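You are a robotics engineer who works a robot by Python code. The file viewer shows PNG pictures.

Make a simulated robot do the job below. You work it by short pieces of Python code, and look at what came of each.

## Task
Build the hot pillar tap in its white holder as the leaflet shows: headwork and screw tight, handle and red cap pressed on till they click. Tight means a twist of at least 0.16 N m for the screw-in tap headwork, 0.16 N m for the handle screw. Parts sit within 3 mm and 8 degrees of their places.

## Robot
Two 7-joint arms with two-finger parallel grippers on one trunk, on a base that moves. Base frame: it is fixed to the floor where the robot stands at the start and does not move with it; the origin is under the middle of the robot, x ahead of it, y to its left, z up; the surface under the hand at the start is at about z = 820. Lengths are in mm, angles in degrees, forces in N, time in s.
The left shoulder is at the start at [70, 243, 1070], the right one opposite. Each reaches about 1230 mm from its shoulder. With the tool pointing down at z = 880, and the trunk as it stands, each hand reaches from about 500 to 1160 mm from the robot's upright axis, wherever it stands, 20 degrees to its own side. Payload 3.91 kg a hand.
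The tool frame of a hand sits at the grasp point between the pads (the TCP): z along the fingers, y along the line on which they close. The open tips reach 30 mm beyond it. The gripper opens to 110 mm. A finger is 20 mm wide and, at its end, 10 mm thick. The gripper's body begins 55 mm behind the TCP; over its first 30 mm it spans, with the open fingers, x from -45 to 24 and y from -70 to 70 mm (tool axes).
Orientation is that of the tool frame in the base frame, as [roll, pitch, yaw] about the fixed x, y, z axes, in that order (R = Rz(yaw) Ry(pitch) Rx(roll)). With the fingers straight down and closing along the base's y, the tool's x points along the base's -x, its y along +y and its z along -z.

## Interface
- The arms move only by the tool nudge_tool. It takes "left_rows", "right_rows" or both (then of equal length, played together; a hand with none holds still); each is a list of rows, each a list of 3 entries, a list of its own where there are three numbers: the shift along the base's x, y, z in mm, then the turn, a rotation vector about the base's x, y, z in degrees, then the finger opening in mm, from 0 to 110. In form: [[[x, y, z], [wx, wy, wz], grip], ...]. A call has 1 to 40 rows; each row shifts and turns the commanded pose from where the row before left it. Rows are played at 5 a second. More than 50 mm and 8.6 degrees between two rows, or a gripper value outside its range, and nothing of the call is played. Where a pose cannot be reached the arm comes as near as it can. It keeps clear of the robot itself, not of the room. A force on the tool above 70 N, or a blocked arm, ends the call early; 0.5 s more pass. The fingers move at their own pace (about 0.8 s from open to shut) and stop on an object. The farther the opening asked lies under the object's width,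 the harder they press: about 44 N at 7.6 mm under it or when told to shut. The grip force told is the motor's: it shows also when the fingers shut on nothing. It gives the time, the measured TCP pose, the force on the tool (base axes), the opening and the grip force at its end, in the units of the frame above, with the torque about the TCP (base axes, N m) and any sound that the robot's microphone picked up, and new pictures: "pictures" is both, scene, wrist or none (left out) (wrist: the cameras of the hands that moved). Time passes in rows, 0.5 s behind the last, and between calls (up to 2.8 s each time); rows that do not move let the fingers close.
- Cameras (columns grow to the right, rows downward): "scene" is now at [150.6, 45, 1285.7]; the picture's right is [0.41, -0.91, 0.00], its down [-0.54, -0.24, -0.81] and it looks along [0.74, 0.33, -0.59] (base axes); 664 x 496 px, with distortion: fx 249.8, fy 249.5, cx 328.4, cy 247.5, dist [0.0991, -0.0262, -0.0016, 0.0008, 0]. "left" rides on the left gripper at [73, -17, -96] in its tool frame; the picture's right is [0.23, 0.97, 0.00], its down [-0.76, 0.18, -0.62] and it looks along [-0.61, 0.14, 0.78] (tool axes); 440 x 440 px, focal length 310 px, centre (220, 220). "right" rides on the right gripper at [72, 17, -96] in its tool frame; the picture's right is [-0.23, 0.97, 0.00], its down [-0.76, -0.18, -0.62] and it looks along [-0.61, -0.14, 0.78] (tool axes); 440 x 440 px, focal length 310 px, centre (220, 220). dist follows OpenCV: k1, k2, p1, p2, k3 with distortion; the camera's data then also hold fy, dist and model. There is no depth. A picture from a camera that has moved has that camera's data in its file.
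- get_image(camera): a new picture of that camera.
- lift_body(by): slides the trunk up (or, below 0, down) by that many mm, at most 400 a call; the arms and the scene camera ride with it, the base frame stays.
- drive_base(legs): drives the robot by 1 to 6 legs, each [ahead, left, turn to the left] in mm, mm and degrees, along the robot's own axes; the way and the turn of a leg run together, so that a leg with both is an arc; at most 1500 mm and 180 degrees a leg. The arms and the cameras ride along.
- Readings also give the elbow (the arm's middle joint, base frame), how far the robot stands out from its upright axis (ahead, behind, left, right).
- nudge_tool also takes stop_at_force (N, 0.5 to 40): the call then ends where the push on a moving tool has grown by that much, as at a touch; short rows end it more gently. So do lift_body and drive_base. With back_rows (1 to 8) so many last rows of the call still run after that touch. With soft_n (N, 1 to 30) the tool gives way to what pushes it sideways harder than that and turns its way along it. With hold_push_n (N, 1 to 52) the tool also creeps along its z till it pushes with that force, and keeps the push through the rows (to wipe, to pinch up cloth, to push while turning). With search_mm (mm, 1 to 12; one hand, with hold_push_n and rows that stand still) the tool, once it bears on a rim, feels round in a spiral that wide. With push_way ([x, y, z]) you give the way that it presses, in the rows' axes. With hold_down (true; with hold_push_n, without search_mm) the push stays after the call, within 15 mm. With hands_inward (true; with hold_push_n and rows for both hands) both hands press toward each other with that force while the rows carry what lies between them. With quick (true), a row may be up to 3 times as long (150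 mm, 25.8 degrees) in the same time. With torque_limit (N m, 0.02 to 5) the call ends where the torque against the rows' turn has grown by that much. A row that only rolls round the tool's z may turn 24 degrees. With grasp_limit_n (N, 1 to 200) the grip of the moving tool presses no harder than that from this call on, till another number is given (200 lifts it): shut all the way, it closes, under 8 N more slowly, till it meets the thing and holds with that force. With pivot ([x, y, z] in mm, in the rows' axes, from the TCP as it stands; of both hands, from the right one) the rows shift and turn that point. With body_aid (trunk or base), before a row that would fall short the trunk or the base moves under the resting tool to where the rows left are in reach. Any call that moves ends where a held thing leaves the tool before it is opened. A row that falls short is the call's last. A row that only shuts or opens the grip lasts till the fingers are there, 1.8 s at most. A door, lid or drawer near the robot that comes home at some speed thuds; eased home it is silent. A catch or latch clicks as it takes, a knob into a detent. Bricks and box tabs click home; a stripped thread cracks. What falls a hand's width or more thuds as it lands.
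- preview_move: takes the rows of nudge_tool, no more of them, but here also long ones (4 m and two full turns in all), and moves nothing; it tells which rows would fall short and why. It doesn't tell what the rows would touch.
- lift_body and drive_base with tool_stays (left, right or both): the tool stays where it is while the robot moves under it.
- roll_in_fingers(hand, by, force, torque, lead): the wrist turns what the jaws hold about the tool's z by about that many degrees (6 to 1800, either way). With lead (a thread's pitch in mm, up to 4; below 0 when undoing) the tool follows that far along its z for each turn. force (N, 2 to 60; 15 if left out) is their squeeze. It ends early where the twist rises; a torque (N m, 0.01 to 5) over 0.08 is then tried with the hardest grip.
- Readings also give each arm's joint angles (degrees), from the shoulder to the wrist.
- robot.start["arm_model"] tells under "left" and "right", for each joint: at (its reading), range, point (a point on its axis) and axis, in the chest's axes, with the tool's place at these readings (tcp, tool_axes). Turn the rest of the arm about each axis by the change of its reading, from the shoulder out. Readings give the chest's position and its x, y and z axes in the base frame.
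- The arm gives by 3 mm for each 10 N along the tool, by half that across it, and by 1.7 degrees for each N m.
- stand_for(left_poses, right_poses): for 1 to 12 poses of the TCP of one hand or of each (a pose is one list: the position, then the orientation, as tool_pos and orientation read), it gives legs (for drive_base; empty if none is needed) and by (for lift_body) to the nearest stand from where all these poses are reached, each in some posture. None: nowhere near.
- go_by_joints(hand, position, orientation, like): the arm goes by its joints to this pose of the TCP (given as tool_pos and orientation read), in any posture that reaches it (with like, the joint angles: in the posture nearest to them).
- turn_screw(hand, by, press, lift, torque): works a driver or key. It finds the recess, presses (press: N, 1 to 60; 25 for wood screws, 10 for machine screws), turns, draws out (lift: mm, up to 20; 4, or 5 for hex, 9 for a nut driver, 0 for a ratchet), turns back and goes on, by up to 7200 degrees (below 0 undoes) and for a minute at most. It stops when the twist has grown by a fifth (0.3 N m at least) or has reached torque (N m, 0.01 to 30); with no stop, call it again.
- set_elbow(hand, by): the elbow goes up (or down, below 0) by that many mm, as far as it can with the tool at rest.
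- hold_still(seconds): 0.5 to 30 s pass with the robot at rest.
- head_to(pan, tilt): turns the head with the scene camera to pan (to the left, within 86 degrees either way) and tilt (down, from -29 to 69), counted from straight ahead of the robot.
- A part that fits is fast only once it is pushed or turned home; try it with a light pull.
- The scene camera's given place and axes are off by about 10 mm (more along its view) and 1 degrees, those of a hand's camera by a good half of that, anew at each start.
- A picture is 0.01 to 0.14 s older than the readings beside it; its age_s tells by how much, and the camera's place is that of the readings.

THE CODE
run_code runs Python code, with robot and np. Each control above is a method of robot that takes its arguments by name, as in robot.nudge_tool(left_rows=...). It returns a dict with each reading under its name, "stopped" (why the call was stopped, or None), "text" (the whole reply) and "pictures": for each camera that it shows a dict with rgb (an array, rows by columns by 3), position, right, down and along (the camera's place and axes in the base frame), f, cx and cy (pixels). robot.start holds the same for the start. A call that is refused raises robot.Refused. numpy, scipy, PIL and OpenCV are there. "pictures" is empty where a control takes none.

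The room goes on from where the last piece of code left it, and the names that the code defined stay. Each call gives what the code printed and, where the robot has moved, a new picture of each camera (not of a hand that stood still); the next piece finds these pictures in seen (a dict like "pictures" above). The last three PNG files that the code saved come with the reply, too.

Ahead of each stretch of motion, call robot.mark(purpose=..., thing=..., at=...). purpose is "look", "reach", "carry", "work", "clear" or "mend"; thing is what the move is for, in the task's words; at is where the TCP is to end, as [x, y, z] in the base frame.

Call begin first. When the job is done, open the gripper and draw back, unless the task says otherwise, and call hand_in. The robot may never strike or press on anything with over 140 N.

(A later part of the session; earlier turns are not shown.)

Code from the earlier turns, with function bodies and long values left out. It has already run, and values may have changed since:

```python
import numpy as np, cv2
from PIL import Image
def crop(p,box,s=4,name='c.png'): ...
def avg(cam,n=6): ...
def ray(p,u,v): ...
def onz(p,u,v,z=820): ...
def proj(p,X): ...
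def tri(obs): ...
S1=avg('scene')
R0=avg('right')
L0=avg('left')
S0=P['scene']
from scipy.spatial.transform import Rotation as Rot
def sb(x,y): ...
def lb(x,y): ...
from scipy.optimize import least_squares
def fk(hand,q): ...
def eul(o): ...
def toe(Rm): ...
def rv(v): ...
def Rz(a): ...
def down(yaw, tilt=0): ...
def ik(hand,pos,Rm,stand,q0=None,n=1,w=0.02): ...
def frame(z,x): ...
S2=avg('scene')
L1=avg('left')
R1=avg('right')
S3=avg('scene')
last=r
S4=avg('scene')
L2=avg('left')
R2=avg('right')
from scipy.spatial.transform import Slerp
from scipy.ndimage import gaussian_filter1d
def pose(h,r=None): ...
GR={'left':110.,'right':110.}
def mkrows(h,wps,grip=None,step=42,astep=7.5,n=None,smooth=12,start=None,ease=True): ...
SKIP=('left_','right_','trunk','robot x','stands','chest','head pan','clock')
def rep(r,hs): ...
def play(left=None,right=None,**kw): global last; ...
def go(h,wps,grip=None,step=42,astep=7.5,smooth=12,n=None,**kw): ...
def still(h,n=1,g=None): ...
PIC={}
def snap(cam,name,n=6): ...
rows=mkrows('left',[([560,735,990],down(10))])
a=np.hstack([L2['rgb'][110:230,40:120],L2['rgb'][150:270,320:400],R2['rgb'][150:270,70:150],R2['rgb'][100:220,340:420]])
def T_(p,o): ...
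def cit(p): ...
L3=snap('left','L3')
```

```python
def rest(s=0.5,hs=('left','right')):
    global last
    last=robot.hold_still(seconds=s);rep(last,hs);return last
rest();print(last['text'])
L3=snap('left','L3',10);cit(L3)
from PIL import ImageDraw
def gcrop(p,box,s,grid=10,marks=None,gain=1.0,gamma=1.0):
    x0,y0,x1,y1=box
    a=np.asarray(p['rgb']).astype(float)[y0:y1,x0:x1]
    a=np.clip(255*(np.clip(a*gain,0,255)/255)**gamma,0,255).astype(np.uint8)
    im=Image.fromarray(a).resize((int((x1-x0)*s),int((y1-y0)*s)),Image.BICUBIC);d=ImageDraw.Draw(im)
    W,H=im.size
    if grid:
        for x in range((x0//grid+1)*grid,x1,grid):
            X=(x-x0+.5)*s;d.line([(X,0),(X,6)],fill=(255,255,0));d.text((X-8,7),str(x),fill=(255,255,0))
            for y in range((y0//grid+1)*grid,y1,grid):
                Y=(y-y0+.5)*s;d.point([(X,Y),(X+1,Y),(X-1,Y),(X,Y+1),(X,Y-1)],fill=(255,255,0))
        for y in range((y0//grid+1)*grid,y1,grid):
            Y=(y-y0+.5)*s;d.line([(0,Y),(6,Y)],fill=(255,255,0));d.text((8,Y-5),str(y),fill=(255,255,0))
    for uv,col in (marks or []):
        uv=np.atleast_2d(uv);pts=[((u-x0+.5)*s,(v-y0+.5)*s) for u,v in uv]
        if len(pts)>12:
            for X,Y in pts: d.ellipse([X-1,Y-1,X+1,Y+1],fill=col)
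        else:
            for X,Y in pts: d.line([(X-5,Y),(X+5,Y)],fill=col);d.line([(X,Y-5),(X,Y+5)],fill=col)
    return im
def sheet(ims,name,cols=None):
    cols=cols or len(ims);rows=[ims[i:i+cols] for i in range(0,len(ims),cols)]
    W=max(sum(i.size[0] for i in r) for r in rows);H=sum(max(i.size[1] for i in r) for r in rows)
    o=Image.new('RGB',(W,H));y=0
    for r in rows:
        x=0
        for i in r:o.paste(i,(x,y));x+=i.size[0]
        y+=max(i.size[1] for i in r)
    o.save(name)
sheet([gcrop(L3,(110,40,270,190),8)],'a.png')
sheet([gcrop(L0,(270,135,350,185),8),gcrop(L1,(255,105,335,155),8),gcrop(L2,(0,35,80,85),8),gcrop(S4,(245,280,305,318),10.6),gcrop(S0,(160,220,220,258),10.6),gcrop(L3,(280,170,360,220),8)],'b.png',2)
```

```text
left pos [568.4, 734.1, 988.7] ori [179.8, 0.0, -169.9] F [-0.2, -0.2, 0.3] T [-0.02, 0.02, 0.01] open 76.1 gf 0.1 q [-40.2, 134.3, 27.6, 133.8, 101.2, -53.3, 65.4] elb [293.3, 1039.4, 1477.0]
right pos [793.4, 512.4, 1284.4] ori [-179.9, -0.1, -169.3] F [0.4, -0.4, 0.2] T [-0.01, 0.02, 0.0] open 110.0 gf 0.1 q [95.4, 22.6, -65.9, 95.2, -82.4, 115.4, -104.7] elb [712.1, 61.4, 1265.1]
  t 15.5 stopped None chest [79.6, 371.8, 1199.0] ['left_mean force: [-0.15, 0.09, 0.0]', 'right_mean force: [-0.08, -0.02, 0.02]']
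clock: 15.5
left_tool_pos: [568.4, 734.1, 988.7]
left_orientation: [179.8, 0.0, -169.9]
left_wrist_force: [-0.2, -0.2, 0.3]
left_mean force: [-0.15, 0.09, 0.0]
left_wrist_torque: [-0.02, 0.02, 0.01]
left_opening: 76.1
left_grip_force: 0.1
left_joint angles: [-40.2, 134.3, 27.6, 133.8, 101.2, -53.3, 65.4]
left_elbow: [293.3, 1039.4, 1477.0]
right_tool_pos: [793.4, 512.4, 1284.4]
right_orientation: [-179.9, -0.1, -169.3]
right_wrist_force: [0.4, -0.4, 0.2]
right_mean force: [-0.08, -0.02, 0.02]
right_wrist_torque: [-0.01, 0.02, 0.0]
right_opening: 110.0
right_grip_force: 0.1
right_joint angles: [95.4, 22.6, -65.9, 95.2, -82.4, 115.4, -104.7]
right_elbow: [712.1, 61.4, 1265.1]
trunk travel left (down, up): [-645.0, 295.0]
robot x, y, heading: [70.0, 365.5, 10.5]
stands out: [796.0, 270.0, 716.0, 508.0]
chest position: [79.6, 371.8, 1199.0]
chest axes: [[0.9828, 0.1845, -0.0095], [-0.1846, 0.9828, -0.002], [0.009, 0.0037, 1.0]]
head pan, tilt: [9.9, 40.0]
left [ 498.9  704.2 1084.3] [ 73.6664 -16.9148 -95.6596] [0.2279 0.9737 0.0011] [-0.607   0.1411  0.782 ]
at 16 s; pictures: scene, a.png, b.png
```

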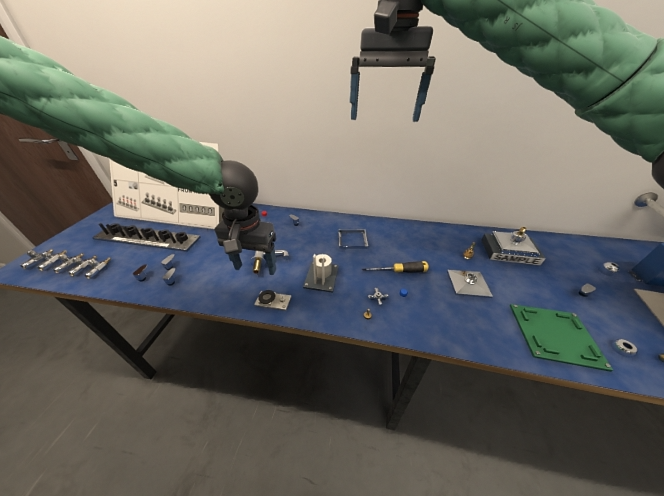

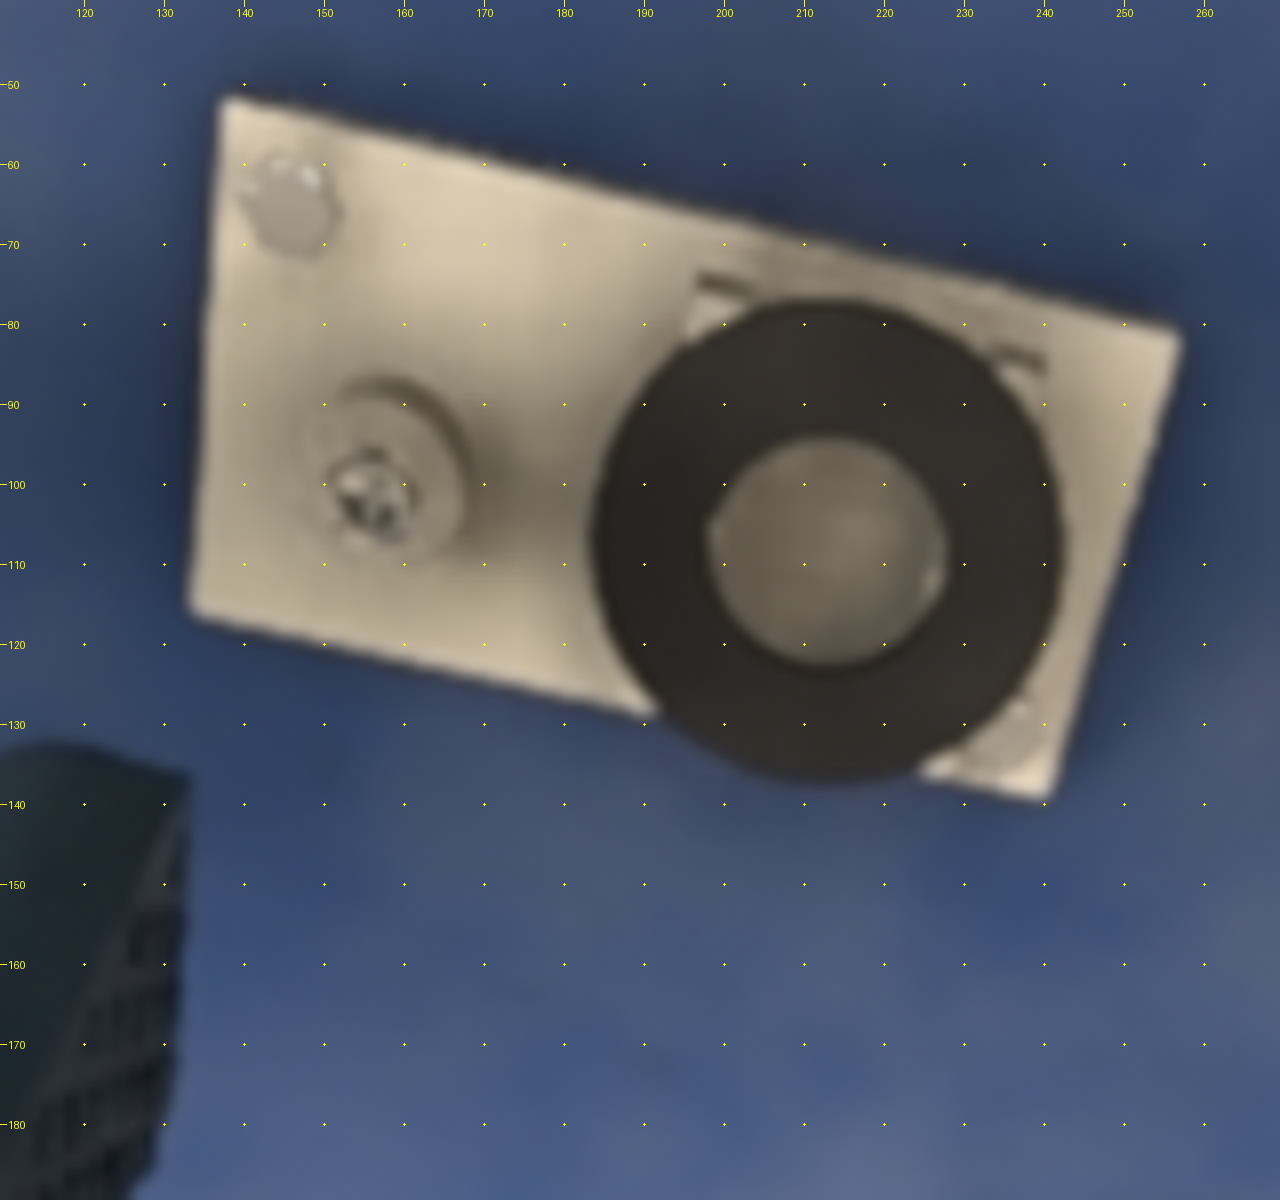

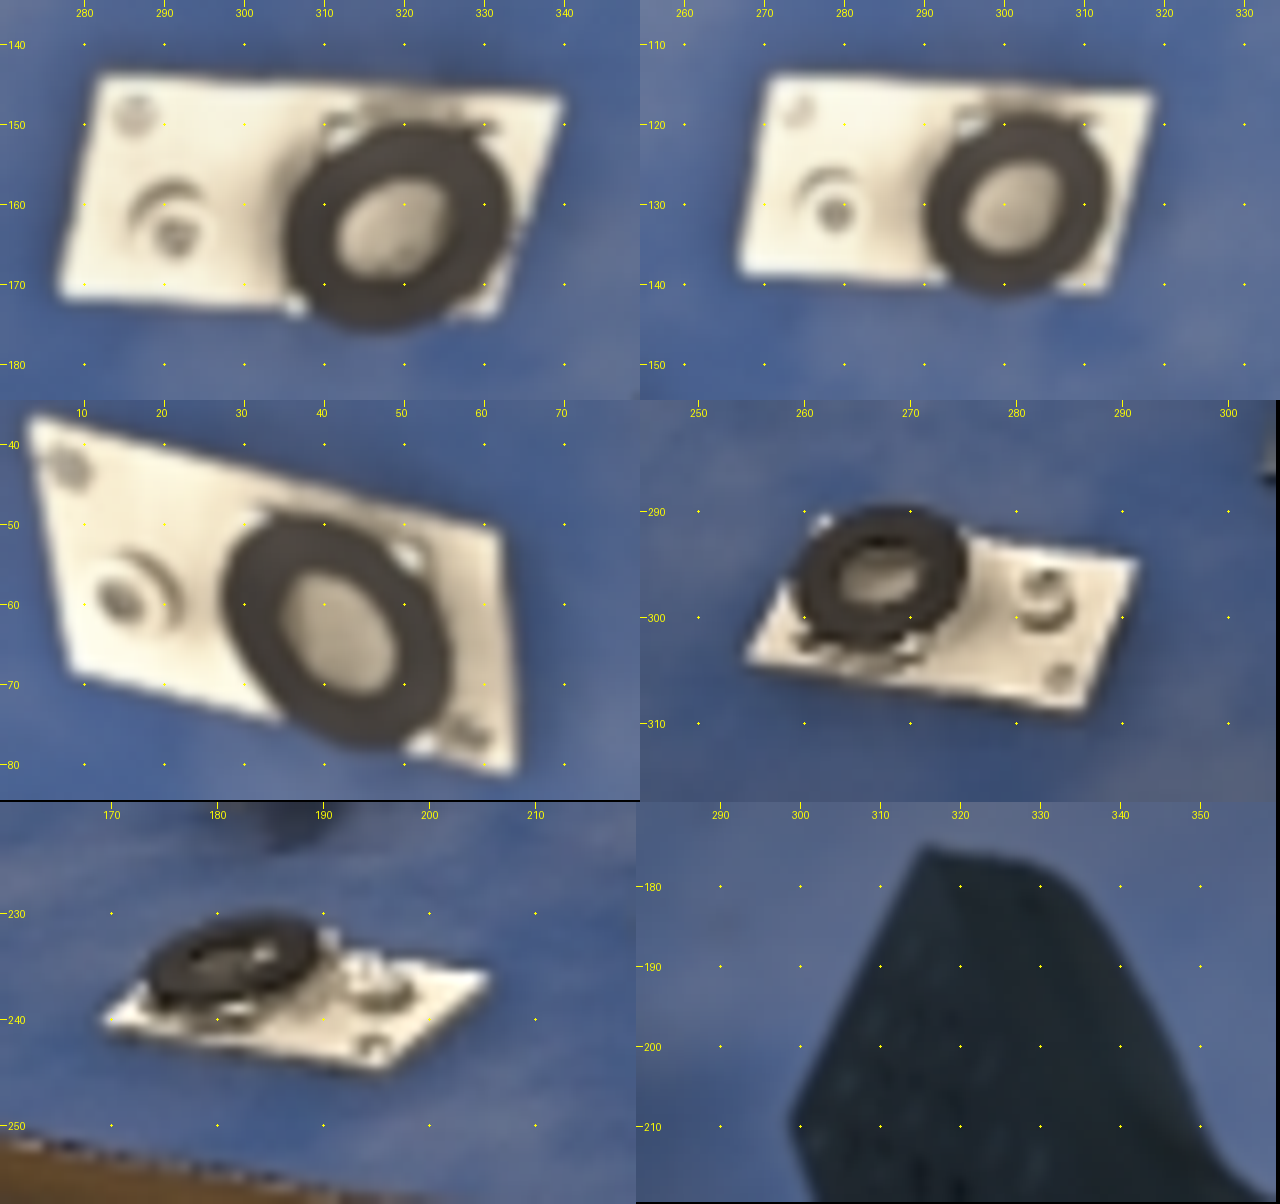

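```python
def orth(M):
    U,_,Vt=np.linalg.svd(M);return U@Vt
NOM={'left':(np.array([72.3,-16.7,-96.2]),orth(np.array([[0.2275,0.9738,0],[-0.7619,0.178,-0.6226],[-0.6065,0.1415,0.7823]]).T)),
     'right':(np.array([72.2,16.7,-96.1]),orth(np.array([[-0.2275,0.9738,0],[-0.7619,-0.178,-0.6226],[-0.6063,-0.1418,0.7825]]).T))}
CAL={'left':np.zeros(6),'right':np.zeros(6),'scene':np.zeros(6),'odo':np.zeros(3),'fin':np.array([10.,30.,0.]),'f':np.zeros(2)}
PRE={'S0','S1','S2','S3','L0','L1','R0','R1'}
DP={}
def tcam(h,cal=None):
    cal=cal or CAL;c,Rc=NOM[h];d=cal[h]
    Rc=rv(d[3:])@Rc
    return dict(position=c+d[:3],right=Rc[:,0],down=Rc[:,1],along=Rc[:,2],f=310.+cal['f'][int(h=='right')],cx=219.5,cy=219.5)
def C(name,cal=None,dp=None):
    cal=cal or CAL;p=PIC[name];h=p['cam'];q=dict(p)
    e=(dp if dp is not None else DP).get(name,np.zeros(6))
    if h=='scene':
        Rc=orth(np.array([p['right'],p['down'],p['along']]).T);o=p['position']+Rc@cal[h][:3]+e[:3];Rc=rv(e[3:])@Rc@rv(cal[h][3:])
    else:
        t,Rm=p['tool'][h];Rm=rv(e[3:])@Rm;k=tcam(h,cal)
        o=t+e[:3]+Rm@k['position'];Rc=Rm@np.array([k['right'],k['down'],k['along']]).T;q.update(f=k['f'],cx=219.5,cy=219.5)
    if name in PRE:
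        od=cal['odo'];c0=np.array([700,600,0.]);o=Rz(od[2])@(o-c0)+c0+[od[0],od[1],0];Rc=Rz(od[2])@Rc
    q.update(position=o,right=Rc[:,0],down=Rc[:,1],along=Rc[:,2]);return q
def proj(p,X):
    X=np.atleast_2d(np.array(X,float))-p['position'];z=X@p['along'];x=X@p['right']/z;y=X@p['down']/z
    if 'dist' in p:
        k1,k2,p1,p2,k3=p['dist'];r2=x*x+y*y;g=1+k1*r2+k2*r2*r2
        x,y=x*g+2*p1*x*y+p2*(r2+2*x*x),y*g+p1*(r2+2*y*y)+2*p2*x*y
    return np.column_stack([p['cx']+p['f']*x,p['cy']+p.get('fy',p['f'])*y])
OBS={'L0':dict(A=(281.8,143.7),B=(340.2,146.2),C=(331.5,174.5),D=(276.5,172),W=(318.5,163.0),Sc=(291.5,164)),
'L1':dict(A=(270.7,113.9),B=(319.2,116),C=(312.7,141.2),D=(266.6,139.2),W=(301.0,130.3),Sc=(278.8,131.2)),
'L2':dict(A=(2.5,36),B=(62,50.7),C=(64.2,81.8),D=(8.2,68.5),W=(41.8,63.4),Sc=(14.6,59.8)),
'L3':dict(A=(137.2,51.2),B=(257.6,81),C=(240.7,139.7),D=(132.8,116.3),W=(212.8,108.3),Sc=(156,102)),
'S4':dict(A=(286.2,309),B=(254.2,304.2),D=(291.7,294.5),W=(267.2,295.8)),
'S0':dict(A=(196,244.8),B=(168.5,240.4),D=(206,235.5),W=(181.5,234.3))}
FIN=[('left',109.9,-1,1,89.1,127.1),('left',109.9,-1,-1,89.9,169.1),('left',109.9,1,1,350.9,182.7),('left',109.9,1,-1,332.7,213.9),
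('left',76.1,-1,1,133.3,136.3),('left',76.1,1,1,315.3,174.8),('left',76.1,1,-1,298.5,210),
('right',110,-1,1,108.1,180.5),('right',110,-1,-1,125.7,212.5),('right',110,1,1,366.1,126.1),('right',110,1,-1,363.7,167.1)]
def blob(name,X,fn,rad=9):
    p=PIC[name];u,v=proj(C(name),X)[0]
    for it in range(3):
        x0,y0=int(u)-rad,int(v)-rad
        if x0<0 or y0<0 or x0+2*rad>=p['rgb'].shape[1] or y0+2*rad>=p['rgb'].shape[0]: return None
        a=p['rgb'][y0:y0+2*rad+1,x0:x0+2*rad+1].astype(float);w=fn(a)
        if w.sum()<5: return None
        yy,xx=np.mgrid[:w.shape[0],:w.shape[1]];u=x0+(w*xx).sum()/w.sum();v=y0+(w*yy).sum()/w.sum()
    return (u,v)
isred=lambda a:np.clip((a[...,0]-a[...,2]-10)/40,0,1)*(a[...,0]>1.5*a[...,1])
isblue=lambda a:np.clip(((a[...,2]-a[...,0])/(a[...,2]+1)-0.58)/0.12,0,1)*(a[...,2]>60)
for n in ['L0','L1','L2','S0','S2','S3','S4']:
    b=blob(n,[940,962,840],isred,12)
    if b: OBS.setdefault(n,{})['red']=b
for n in ['L0','L1','S0','S1','S2','S3','S4']:
    b=blob(n,[737,381,834],isblue,12)
    if b: OBS.setdefault(n,{})['blue']=b
PT={}
def BA(verbose=True,extra=None):
    names=list(OBS);pts=[k for k in sorted({k for n in OBS for k in OBS[n]}) if sum(k in OBS[n] for n in OBS)>1]
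    for k in pts:
        if k not in PT: PT[k]=tri([(C(n),*OBS[n][k]) for n in names if k in OBS[n]])[0]
    keys=['left','right','scene','odo','fin','f']
    x0=np.concatenate([CAL[k] for k in keys]+[DP.get(n,np.zeros(6)) for n in names]+[PT[k] for k in pts])
    def un(x):
        i=0;cal={};dp={};pt={}
        for k in keys: cal[k]=x[i:i+len(CAL[k])];i+=len(CAL[k])
        for n in names: dp[n]=x[i:i+6];i+=6
        for k in pts: pt[k]=x[i:i+3];i+=3
        return cal,dp,pt
    def f(x,show=False):
        cal,dp,pt=un(x);res=[]
        for n in names:
            ks=[k for k in OBS[n] if k in pt]
            if ks:
                e=proj(C(n,cal,dp),[pt[k] for k in ks])-np.array([OBS[n][k] for k in ks]);res.append(e.ravel()/0.4)
                if show: print(n,'rms',round(float(np.sqrt((e**2).mean())),2),dp[n],{k:e[i].round(1) for i,k in enumerate(ks) if abs(e[i]).max()>0.9})
            res.append(dp[n]/(np.r_[[1.]*3,[.15]*3] if n[0]=='S' else np.r_[[.35]*3,[.07]*3]))
        tc={h:tcam(h,cal) for h in ('left','right')}
        e=np.array([proj(tc[h],[sx*cal['fin'][0],sy*(op/2+cal['fin'][2]),cal['fin'][1]])[0]-[u,v] for h,op,sy,sx,u,v in FIN]);res.append((e/np.array([[0.5 if q[3]>0 else 1.2] for q in FIN])).ravel())
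        if show: print('fin',e.round(1).tolist())
        for h in ('left','right'): res.append(cal[h]/np.r_[[4.]*3,[.6]*3])
        res+= [cal['scene']/np.r_[8,8,14,1,1,1],cal['odo']/[3,3,.3],(cal['fin']-[10,28,0])/[1,6,1.5],cal['f']/1.5]
        if extra: res.append(np.array(extra(cal,pt)))
        return np.concatenate(res)
    s=least_squares(f,x0,loss='soft_l1',f_scale=2,x_scale='jac',max_nfev=30)
    cal,dp,pt=un(s.x);CAL.update(cal);DP.update(dp);PT.update(pt)
    sd=un(np.sqrt(np.diag(np.linalg.inv(s.jac.T@s.jac))))
    if verbose:
        f(s.x,True)
        for k in keys: print(k,cal[k],'+-',sd[0][k])
        for k in pts: print(k,pt[k],'+-',sd[2][k])
BA(extra=lambda cal,pt:[(pt[k][2]-pt['A'][2])/0.3 for k in 'BCD'])
```

```text
L0 rms 0.23 [ 0.1   0.05 -0.05  0.03  0.   -0.03] {}
L1 rms 0.23 [-0.13 -0.02 -0.02 -0.    0.04 -0.  ] {}
L2 rms 0.11 [ 0.19 -0.01  0.06 -0.02 -0.07  0.04] {}
L3 rms 0.23 [-0.15  0.02 -0.    0.    0.01  0.01] {}
S4 rms 0.15 [-0.26  0.07 -0.1   0.    0.05  0.01] {}
S0 rms 0.23 [-0.07 -0.16 -0.08 -0.06  0.    0.  ] {}
S2 rms 0.14 [ 0.18  0.02  0.21  0.01 -0.09  0.04] {}
S3 rms 0.07 [-0.1  -0.04 -0.15 -0.06  0.07  0.03] {}
S1 rms 0.09 [ 0.23 -0.14  0.16 -0.   -0.08 -0.07] {}
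fin [[0.0, -0.1], [0.4, -0.5], [0.0, -0.1], [-1.1, 1.4], [-0.1, 0.0], [0.1, 0.2], [0.0, -1.1], [0.0, -0.0], [-0.2, 0.4], [-0.0, -0.0], [-0.1, -0.0]]
left [-3.81 -1.24  3.14 -0.29 -0.67 -0.11] +- [0.83 0.39 2.63 0.12 0.16 0.12]
right [-2.5  -6.05 -0.29  0.34 -0.15  0.09] +- [1.39 1.61 2.64 0.52 0.56 0.29]
scene [ 3.62  0.59 11.85  0.1  -0.11 -0.43] +- [3.34 3.64 2.87 0.25 0.21 0.16]
odo [-0.15 -1.08 -0.09] +- [1.11 1.26 0.16]
fin [ 9.46 23.57  0.82] +- [0.18 2.79 0.5 ]
f [1.86 0.11] +- [1.2  1.49]
A [572.48 669.55 826.65] +- [1.06 0.65 3.16]
B [555.81 760.34 826.59] +- [1.05 0.77 3.16]
C [605.23 769.6  826.67] +- [1.2  0.83 3.17]
D [621.81 678.29 826.74] +- [1.23 0.68 3.17]
Sc [598.02 693.14 837.66] +- [1.21 0.66 3.34]
W [585.69 735.03 837.45] +- [1.13 0.71 3.25]
blue [746.96 380.18 825.8 ] +- [2.17 1.31 3.56]
red [962.13 979.79 830.58] +- [3.   1.75 4.24]
at 16 s; pictures: none, as the robot has not moved
```

```python
def circ(c,r,n=60,ax=(0,0,1)):
    ax=np.array(ax,float);ax/=np.linalg.norm(ax);a=np.cross(ax,[0,1,0] if abs(ax[1])<.9 else [1,0,0]);a/=np.linalg.norm(a);b=np.cross(ax,a)
    t=np.linspace(0,2*np.pi,n,endpoint=False);return np.array(c,float)+r*(np.outer(np.cos(t),a)+np.outer(np.sin(t),b))
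go('left',[([585.7,735,895],down(10.4))],grip=56,step=35)
L4=snap('left','L4',8)
W=PT['W']
mk=lambda n:[(proj(C(n),circ(W+[0,0,dz],r)),col) for dz,col in((2,'red'),(-2,'cyan')) for r in (11.5,23)]+[(proj(C(n),[PT[k] for k in ['A','B','C','D','Sc']]),'lime')]
sheet([gcrop(L4,(70,40,310,240),5.5,marks=mk('L4'),gamma=0.8)],'a.png')
print(proj(C('L4'),[PT[k] for k in ['A','B','C','D','Sc','W']]))
```

```text
left pos [581.1, 735.8, 894.1] ori [-179.8, 0.0, -169.7] F [0.8, 0.6, 1.1] T [0.01, 0.03, -0.03] open 55.7 gf 0.0 q [-50.5, 138.0, 25.7, 130.5, 91.6, -45.7, 71.2] elb [362.9, 1024.4, 1436.2]
  t 17.5 stopped None chest [79.9, 371.7, 1199.0] ["left joints allow a turn about the tool's z of: [240.0, -100.0]"]
[[101.76  64.33]
 [285.92 108.78]
 [256.85 188.52]
 [101.57 157.25]
 [133.04 139.51]
 [217.72 149.12]]
at 18 s; pictures: scene, left, a.png
```

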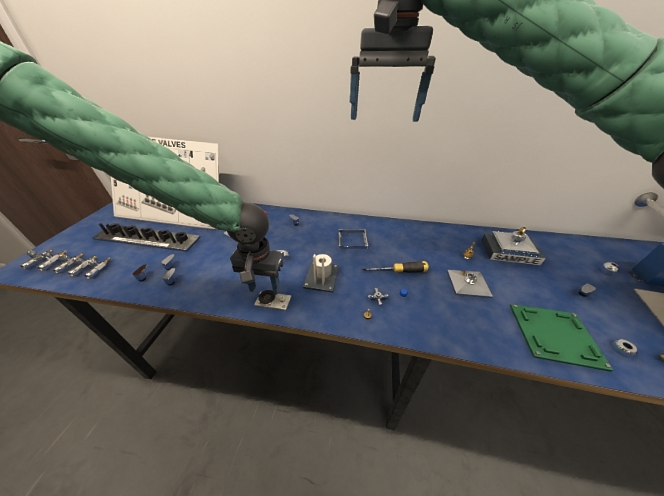

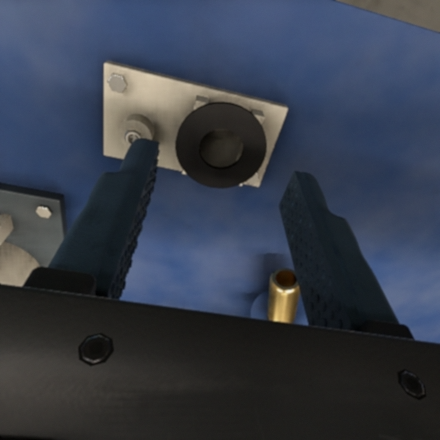

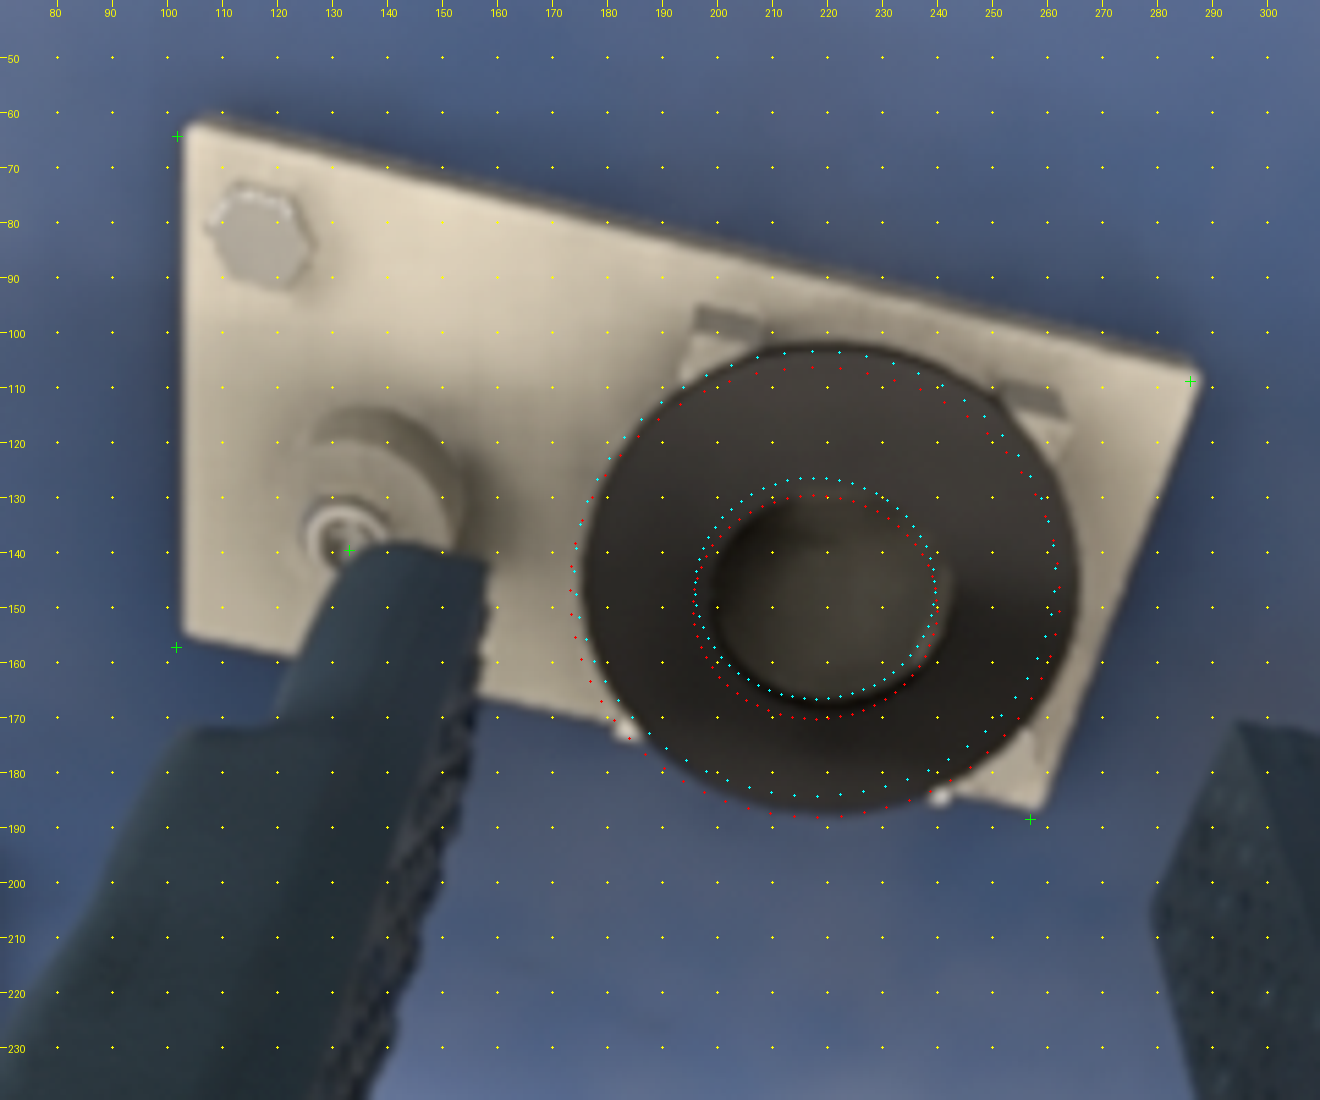

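```python
rest(hs=['left'])
L4=snap('left','L4',8);cit(L4)
def corner(p,uv,w=4):
    g=cv2.cvtColor(p['rgb'],cv2.COLOR_RGB2GRAY).astype(np.float32)
    c=cv2.cornerSubPix(g,np.array([[uv]],np.float32),(w,w),(1,1),(3,40,0.01));return tuple(float(x) for x in c[0,0])
print([corner(L4,uv,5) for uv in [(103,61.3),(288.3,106.5),(259,187),(102.7,155)]])
print([corner(L3,OBS['L3'][k],5) for k in 'ABCD'],OBS['L3'])
sheet([gcrop(L4,(70,40,310,240),5.5,marks=mk('L4'),gamma=0.7)],'a.png')
```

```text
left pos [581.2, 735.9, 894.0] ori [-179.8, 0.0, -169.7] F [0.4, -0.1, 0.7] T [0.02, 0.01, 0.01] open 55.7 gf 0.1 q [-50.5, 138.0, 25.7, 130.5, 91.6, -45.8, 71.2] elb [362.9, 1024.4, 1436.2]
  t 18.0 stopped None chest [79.1, 374.0, 1199.6] ['left_mean force: [0.06, 0.25, 0.41]', 'right_mean force: [0.09, -0.24, -0.13]']
left [514.4 707.2 992. ] [ 70.8551 -16.6355 -97.9425] [ 0.2299  0.9732 -0.0018] [-0.606   0.1446  0.7822]
[(103.90768432617188, 61.91233444213867), (288.6300048828125, 107.87749481201172), (258.9053039550781, 186.9490509033203), (103.3546371459961, 154.80409240722656)]
[(137.39572143554688, 51.59553146362305), (257.15771484375, 81.46379089355469), (240.4136962890625, 139.25540161132812), (133.11090087890625, 115.90713500976562)] {'A': (137.2, 51.2), 'B': (257.6, 81), 'C': (240.7, 139.7), 'D': (132.8, 116.3), 'W': (212.8, 108.3), 'Sc': (156, 102)}
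at 18 s; pictures: scene, a.png
```

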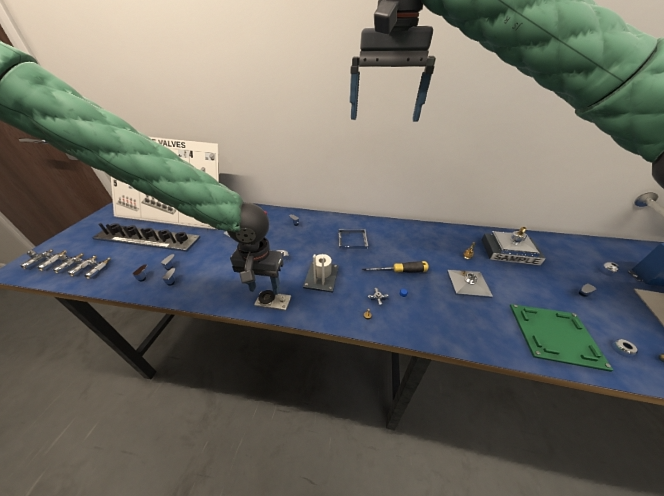

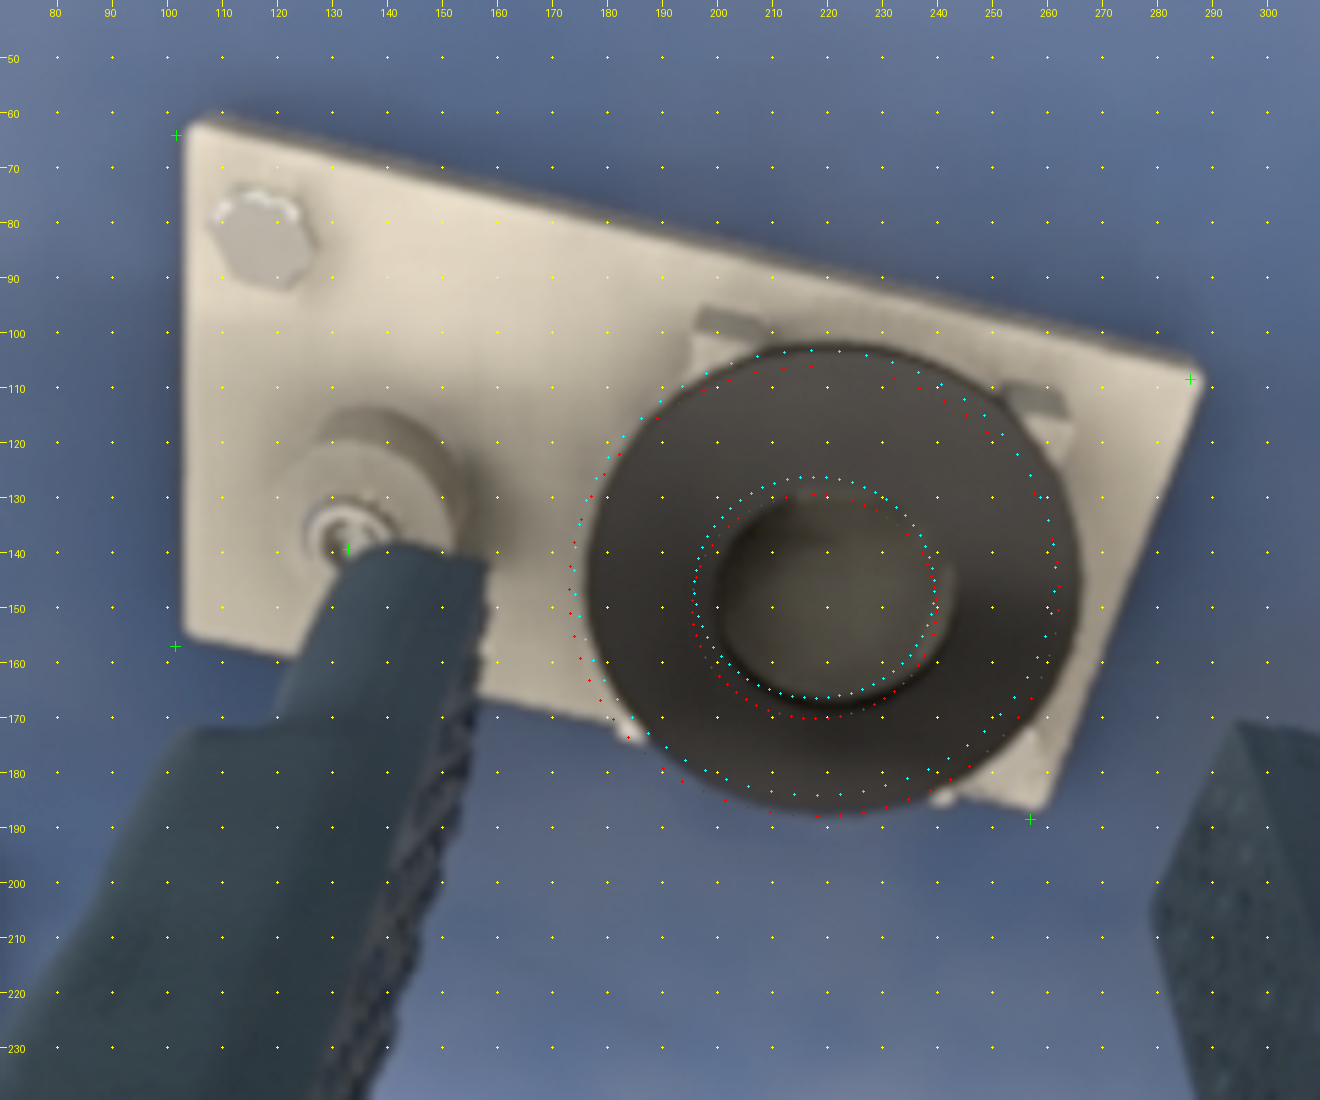

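```python
def fuse(p):
    h=p['cam']
    if h=='scene' or 'raw' in p: return
    t,Rm=p['tool'][h];p['raw']=(t,Rm);p['tool']=dict(p['tool'])
    Rc=orth(np.array([p['right'],p['down'],p['along']]).T);R2_=Rc@NOM[h][1].T
    Rf=orth(Rm+R2_);t2=p['position']-Rf@NOM[h][0]
    p['tool'][h]=((t+t2)/2,Rf)
for n,p in PIC.items(): fuse(p)
_snap=snap
def snap(cam,name,n=6):
    p=_snap(cam,name,n);fuse(p);return p
OBS['L4']=dict(A=(103.4,61.5),B=(289,107.4),C=(259.2,187.2),D=(103,155.1),W=(221.3,148.4),Sc=(133.3,138.8))
FIN+=[('left',55.7,-1,1,158.3,141.5),('left',55.7,1,1,294.4,170.2),('left',55.7,1,-1,278.3,206)]
flat=lambda cal,pt:[(pt[k][2]-pt['A'][2])/0.3 for k in 'BCD']
import inspect
def BA(verbose=True,extra=None,only=None):
    names=list(OBS);pts=[k for k in sorted({k for n in OBS for k in OBS[n]}) if sum(k in OBS[n] for n in OBS)>1]
    for k in pts:
        if k not in PT: PT[k]=tri([(C(n),*OBS[n][k]) for n in names if k in OBS[n]])[0]
    keys=['left','right','scene','odo','fin','f']
    x0=np.concatenate([CAL[k] for k in keys]+[DP.get(n,np.zeros(6)) for n in names]+[PT[k] for k in pts])
    def un(x):
        i=0;cal={};dp={};pt={}
        for k in keys: cal[k]=x[i:i+len(CAL[k])];i+=len(CAL[k])
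        for n in names: dp[n]=x[i:i+6];i+=6
        for k in pts: pt[k]=x[i:i+3];i+=3
        return cal,dp,pt
    def f(x,show=False):
        cal,dp,pt=un(x);res=[]
        for n in names:
            ks=[k for k in OBS[n] if k in pt]
            if ks:
                e=proj(C(n,cal,dp),[pt[k] for k in ks])-np.array([OBS[n][k] for k in ks]);res.append(e.ravel()/0.4)
                if show and (only is None or n in only): print(n,'rms',round(float(np.sqrt((e**2).mean())),2),dp[n],{k:e[i].round(1) for i,k in enumerate(ks) if abs(e[i]).max()>0.9})
            res.append(dp[n]/(np.r_[[1.]*3,[.15]*3] if n[0]=='S' else np.r_[[.7]*3,[.1]*3]))
        tc={h:tcam(h,cal) for h in ('left','right')}
        e=np.array([proj(tc[h],[sx*cal['fin'][0],sy*(op/2+cal['fin'][2]),cal['fin'][1]])[0]-[u,v] for h,op,sy,sx,u,v in FIN]);res.append((e/np.array([[0.5 if q[3]>0 else 1.2] for q in FIN])).ravel())
        if show: print('fin',e.round(1).tolist())
        for h in ('left','right'): res.append(cal[h]/np.r_[[4.]*3,[.6]*3])
        res+= [cal['scene']/np.r_[8,8,14,1,1,1],cal['odo']/[2,2,.2],(cal['fin']-[10,28,0])/[1,6,1.5],cal['f']/1.5]
        if extra: res.append(np.array(extra(cal,pt)))
        return np.concatenate(res)
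    s=least_squares(f,x0,loss='soft_l1',f_scale=2,x_scale='jac',max_nfev=15)
    cal,dp,pt=un(s.x);CAL.update(cal);DP.update(dp);PT.update(pt)
    sd=un(np.sqrt(np.diag(np.linalg.inv(s.jac.T@s.jac))))
    if verbose:
        f(s.x,True)
        for k in keys: print(k,cal[k],'+-',sd[0][k])
        for k in pts: print(k,pt[k],'+-',sd[2][k])
BA(extra=flat)
def toolof(n):
    p=PIC[n];t,Rm=p['tool'][p['cam']];e=DP.get(n,np.zeros(6));return t+e[:3],rv(e[3:])@Rm
print(toolof('L4')[0],toe(toolof('L4')[1]))
c=C('L4')
for z in (826,828,830,832,834,836): print(z,onz(c,196,94.7,z),onz(c,195.5,99.8,z),'collar',onz(c,136,113.3,z),onz(c,134,119.3,z))
W=PT['W']
sheet([gcrop(L4,(160,85,290,200),5,marks=mk('L4'),gamma=0.7),gcrop(L3,(170,65,260,145),7.2,marks=mk('L3'),gamma=0.7)],'a.png')
```

```text
L0 rms 0.3 [-0.1  -0.08 -0.2   0.01  0.04 -0.03] {}
L1 rms 0.3 [ 0.02  0.08 -0.14  0.01  0.02 -0.01] {}
L2 rms 0.21 [ 0.28 -0.09  0.1  -0.03 -0.05  0.02] {}
L3 rms 0.17 [-0.07  0.75  0.67  0.04 -0.    0.  ] {}
S4 rms 0.12 [-0.24  0.   -0.1  -0.01  0.05 -0.  ] {}
S0 rms 0.2 [-0.09 -0.1   0.   -0.02  0.01  0.  ] {}
S2 rms 0.12 [ 0.17 -0.01  0.17  0.   -0.07  0.02] {}
S3 rms 0.05 [-0.07  0.08 -0.09 -0.02  0.05  0.03] {}
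S1 rms 0.05 [ 0.13 -0.12  0.06 -0.01 -0.04 -0.05] {}
L4 rms 0.27 [-0.08 -0.54 -0.42 -0.01 -0.02  0.03] {}
fin [[0.1, -0.1], [0.6, -0.2], [0.1, -0.3], [-1.1, 1.5], [-0.4, -0.1], [0.5, 0.2], [0.3, -0.9], [0.0, -0.1], [-0.2, 0.5], [-0.0, -0.0], [-0.2, 0.2], [0.1, 0.2], [-0.5, 0.2], [0.3, -0.8]]
left [-3.48 -1.52  2.92 -0.34 -0.52 -0.1 ] +- [0.65 0.37 2.6  0.12 0.16 0.11]
right [-1.74 -5.95 -0.45  0.34 -0.15  0.09] +- [1.32 1.63 2.61 0.52 0.56 0.29]
scene [ 2.2  -0.25 11.53  0.02 -0.13 -0.38] +- [3.29 3.54 2.8  0.25 0.2  0.16]
odo [-0.05 -0.57 -0.04] +- [1.13 1.19 0.14]
fin [ 9.61 24.65  1.41] +- [0.16 2.66 0.32]
f [1.44 0.09] +- [1.12 1.48]
A [570.37 669.91 828.86] +- [0.85 0.7  2.85]
B [553.94 760.31 828.85] +- [0.83 0.74 2.86]
C [602.85 769.4  828.86] +- [0.96 0.79 2.86]
D [619.21 678.61 828.89] +- [1.   0.72 2.86]
Sc [595.67 693.15 841.16] +- [1.01 0.68 3.01]
W [583.41 735.34 840.23] +- [0.93 0.71 2.95]
blue [744.47 381.37 827.18] +- [1.98 1.36 3.33]
red [958.37 978.93 832.35] +- [2.75 1.67 3.94]
[581.8  735.61 894.46] [-179.84    0.02 -169.6 ]
826 [568.   714.91 826.  ] [570.47 715.58 826.  ] collar [589.46 689.51 826.  ] [593.04 689.32 826.  ]
828 [567.38 714.8  828.  ] [569.81 715.46 828.  ] collar [588.57 689.7  828.  ] [592.1  689.52 828.  ]
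830 [566.75 714.68 830.  ] [569.15 715.34 830.  ] collar [587.67 689.9  830.  ] [591.17 689.73 830.  ]
832 [566.12 714.57 832.  ] [568.5  715.21 832.  ] collar [586.78 690.1  832.  ] [590.23 689.93 832.  ]
834 [565.5  714.45 834.  ] [567.84 715.09 834.  ] collar [585.89 690.3  834.  ] [589.3  690.13 834.  ]
836 [564.87 714.33 836.  ] [567.18 714.96 836.  ] collar [585.  690.5 836. ] [588.36 690.33 836.  ]
at 18 s; pictures: a.png
```

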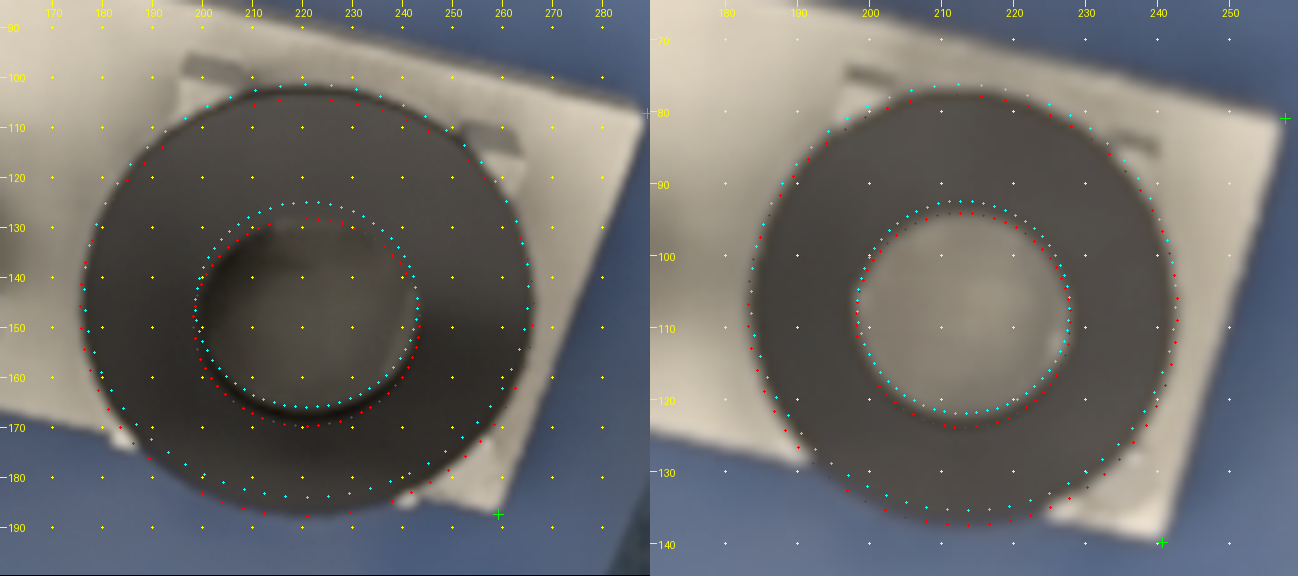

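```python
def rel(h,d,w=(0,0,0),grip=None,step=42,**kw):
    p,Rm=pose(h);return go(h,[(p+np.array(d,float),rv(w)@Rm)],grip=grip,step=step,**kw)
t,_=toolof('L4')
d=np.array([583.4,735.8,862])-t
play(left=[[[d[0],d[1],-14],[0,0,0],50],[[0,0,-10],[0,0,0],50],[[0,0,d[2]+24],[0,0,0],50]],stop_at_force=4)
L5=snap('left','L5')
sheet([gcrop(L5,(70,40,330,260),5,marks=mk('L5'),gamma=0.7)],'a.png')
```

```text
left pos [585.1, 734.6, 865.7] ori [-179.5, -0.2, -169.6] F [-0.9, -0.9, 2.5] T [-0.11, 0.02, -0.05] open 49.9 gf 0.2 q [-53.8, 138.9, 25.4, 129.2, 88.8, -43.8, 72.8] elb [380.3, 1025.0, 1418.8]
  t 20.1 stopped stopped in row 3 (left hand): the force on the tool changed by as much as was asked; the commanded pose now lies on the row's line, as far along as the tool got chest [79.1, 373.7, 1199.6] ["left joints allow a turn about the tool's z of: [240.0, -100.0]", "stopped in row 3 (left hand): the force on the tool changed by as much as was asked; the commanded pose now lies on the row's line, as far along as the tool got"]
at 20 s; pictures: scene, left, a.png
```

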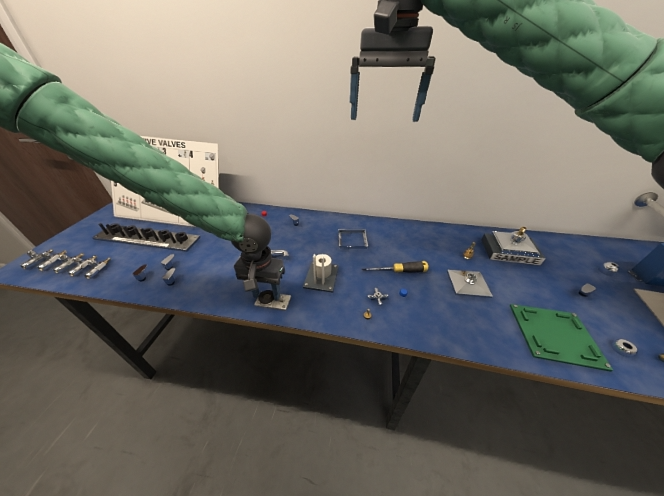

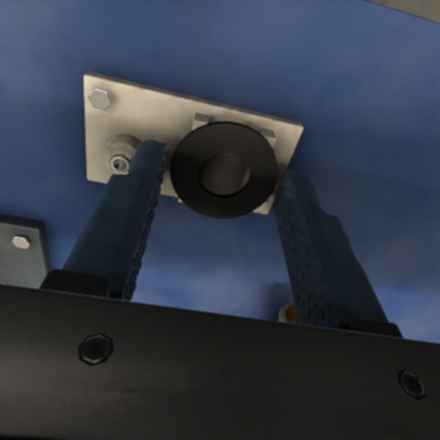

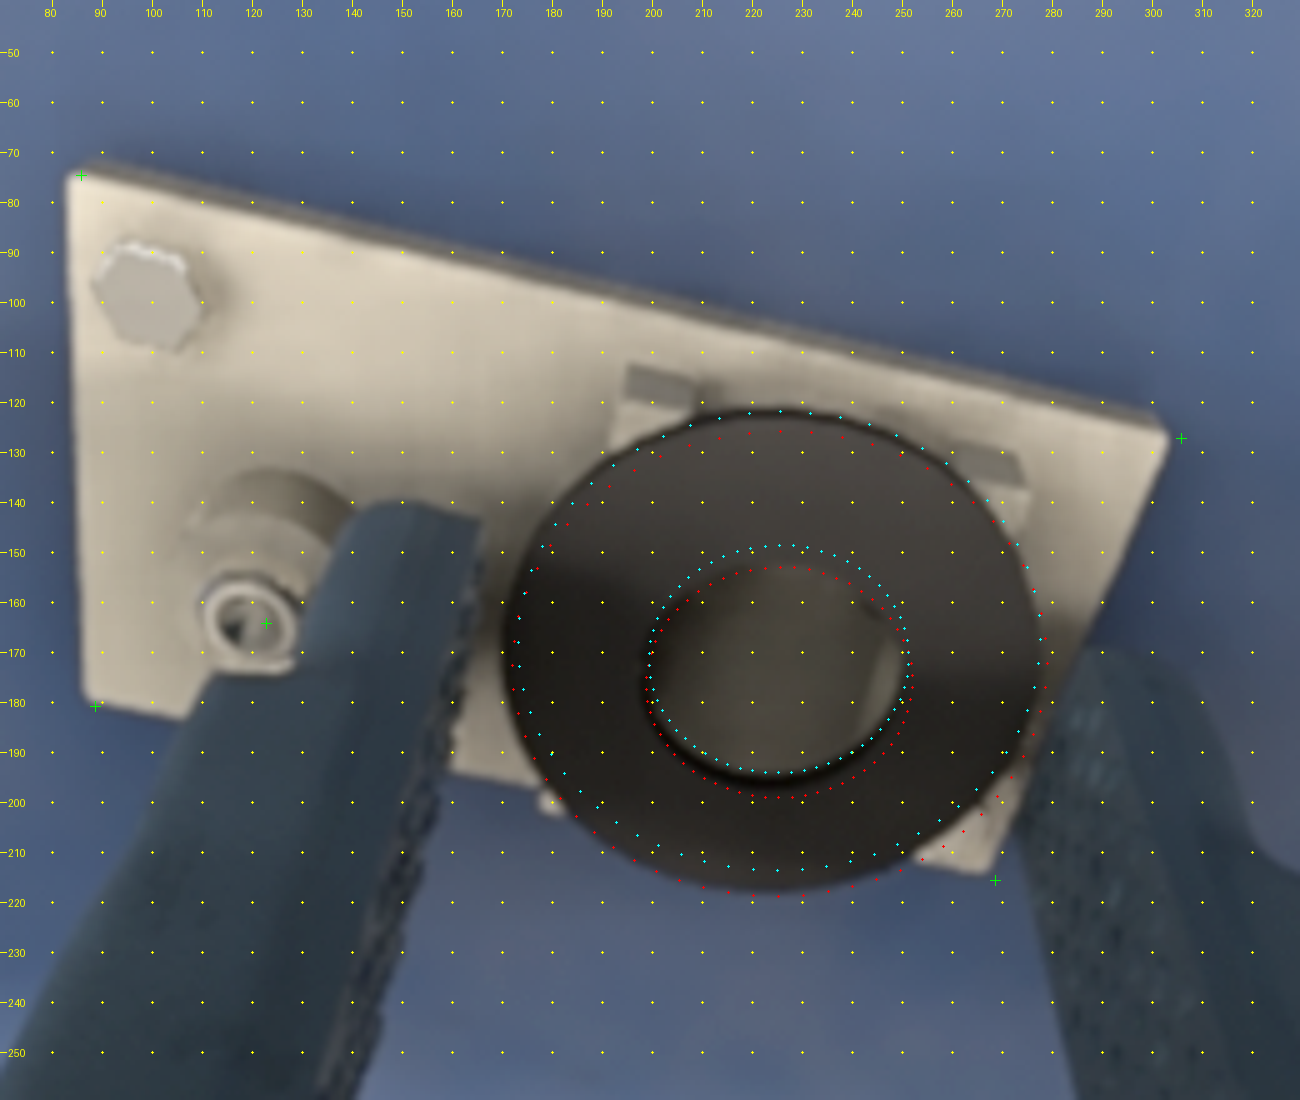

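```python
print([corner(L5,uv,5) for uv in [(82.7,73.7),(303.7,126),(267,214.5),(86.3,179.6)]])
OBS['L5']=dict(A=(82.8,73.7),B=(303.9,126),C=(267,214.5),D=(86.3,179.6),W=(223.7,175.6),Sc=(119.5,164.3))
FIN+=[('left',49.9,-1,1,165.9,143.2),('left',49.9,1,1,287.6,168.6)]
BA(extra=flat,only=['L4','L5'])
t,Rm=toolof('L5');print(t,toe(Rm))
for k in ('W','Sc','A'): print(k,Rm.T@(PT[k]-t))
Sc=PT['Sc'];zp=PT['A'][2]
mk2=lambda n:[(proj(C(n),circ([Sc[0],Sc[1],zp],8.5)),'cyan'),(proj(C(n),circ([Sc[0],Sc[1],zp+10],8.5)),'red'),(proj(C(n),circ(Sc,4,30)),'lime')]
sheet([gcrop(L5,(90,120,160,190),9,marks=mk2('L5')),gcrop(L4,(100,100,170,170),9,marks=mk2('L4')),gcrop(L3,(135,75,180,120),14,marks=mk2('L3')),gcrop(L2,(0,45,30,75),21,marks=mk2('L2'))],'a.png',2)
```

```text
[(83.33670806884766, 74.34835052490234), (303.5086975097656, 126.67346954345703), (266.9956359863281, 214.20407104492188), (86.67503356933594, 179.3068389892578)]
L4 rms 0.15 [-0.07 -0.94 -0.26 -0.03 -0.01  0.03] {}
L5 rms 0.27 [ 0.01  0.58 -0.13  0.03 -0.03 -0.01] {}
fin [[0.1, -0.1], [0.6, -0.2], [0.1, -0.3], [-1.1, 1.5], [-0.3, -0.1], [0.5, 0.1], [0.3, -0.9], [0.0, -0.1], [-0.1, 0.5], [-0.0, -0.0], [-0.2, 0.2], [0.3, 0.1], [-0.5, 0.1], [0.2, -0.9], [-0.2, -0.0], [-0.1, 0.3]]
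left [-3.62 -1.37  3.02 -0.31 -0.54 -0.06] +- [0.56 0.33 2.61 0.12 0.14 0.11]
right [-1.83 -5.97 -0.46  0.34 -0.16  0.09] +- [1.3  1.62 2.62 0.52 0.56 0.29]
scene [ 2.43 -0.31 11.06  0.03 -0.11 -0.37] +- [3.28 3.52 2.77 0.24 0.2  0.16]
odo [-0.14 -0.6  -0.04] +- [1.11 1.16 0.14]
fin [ 9.6  24.44  1.31] +- [0.15 2.64 0.24]
f [1.14 0.09] +- [1.06 1.49]
A [570.48 669.51 828.99] +- [0.69 0.57 2.75]
B [554.01 759.89 828.99] +- [0.66 0.62 2.76]
C [602.89 768.93 828.96] +- [0.79 0.67 2.76]
D [619.2  678.13 829.02] +- [0.83 0.59 2.76]
Sc [595.43 692.7  842.33] +- [0.86 0.55 2.86]
W [583.3  734.96 841.29] +- [0.78 0.58 2.84]
blue [744.38 380.84 827.62] +- [1.89 1.27 3.26]
red [958.43 978.26 832.9 ] +- [2.62 1.58 3.82]
[584.21 735.33 864.97] [-179.58   -0.19 -169.67]
W [ 0.89 -0.02 23.68]
Sc [ -3.47 -43.78  22.95]
A [ 25.19 -62.02  36.52]
at 20 s; pictures: a.png
```

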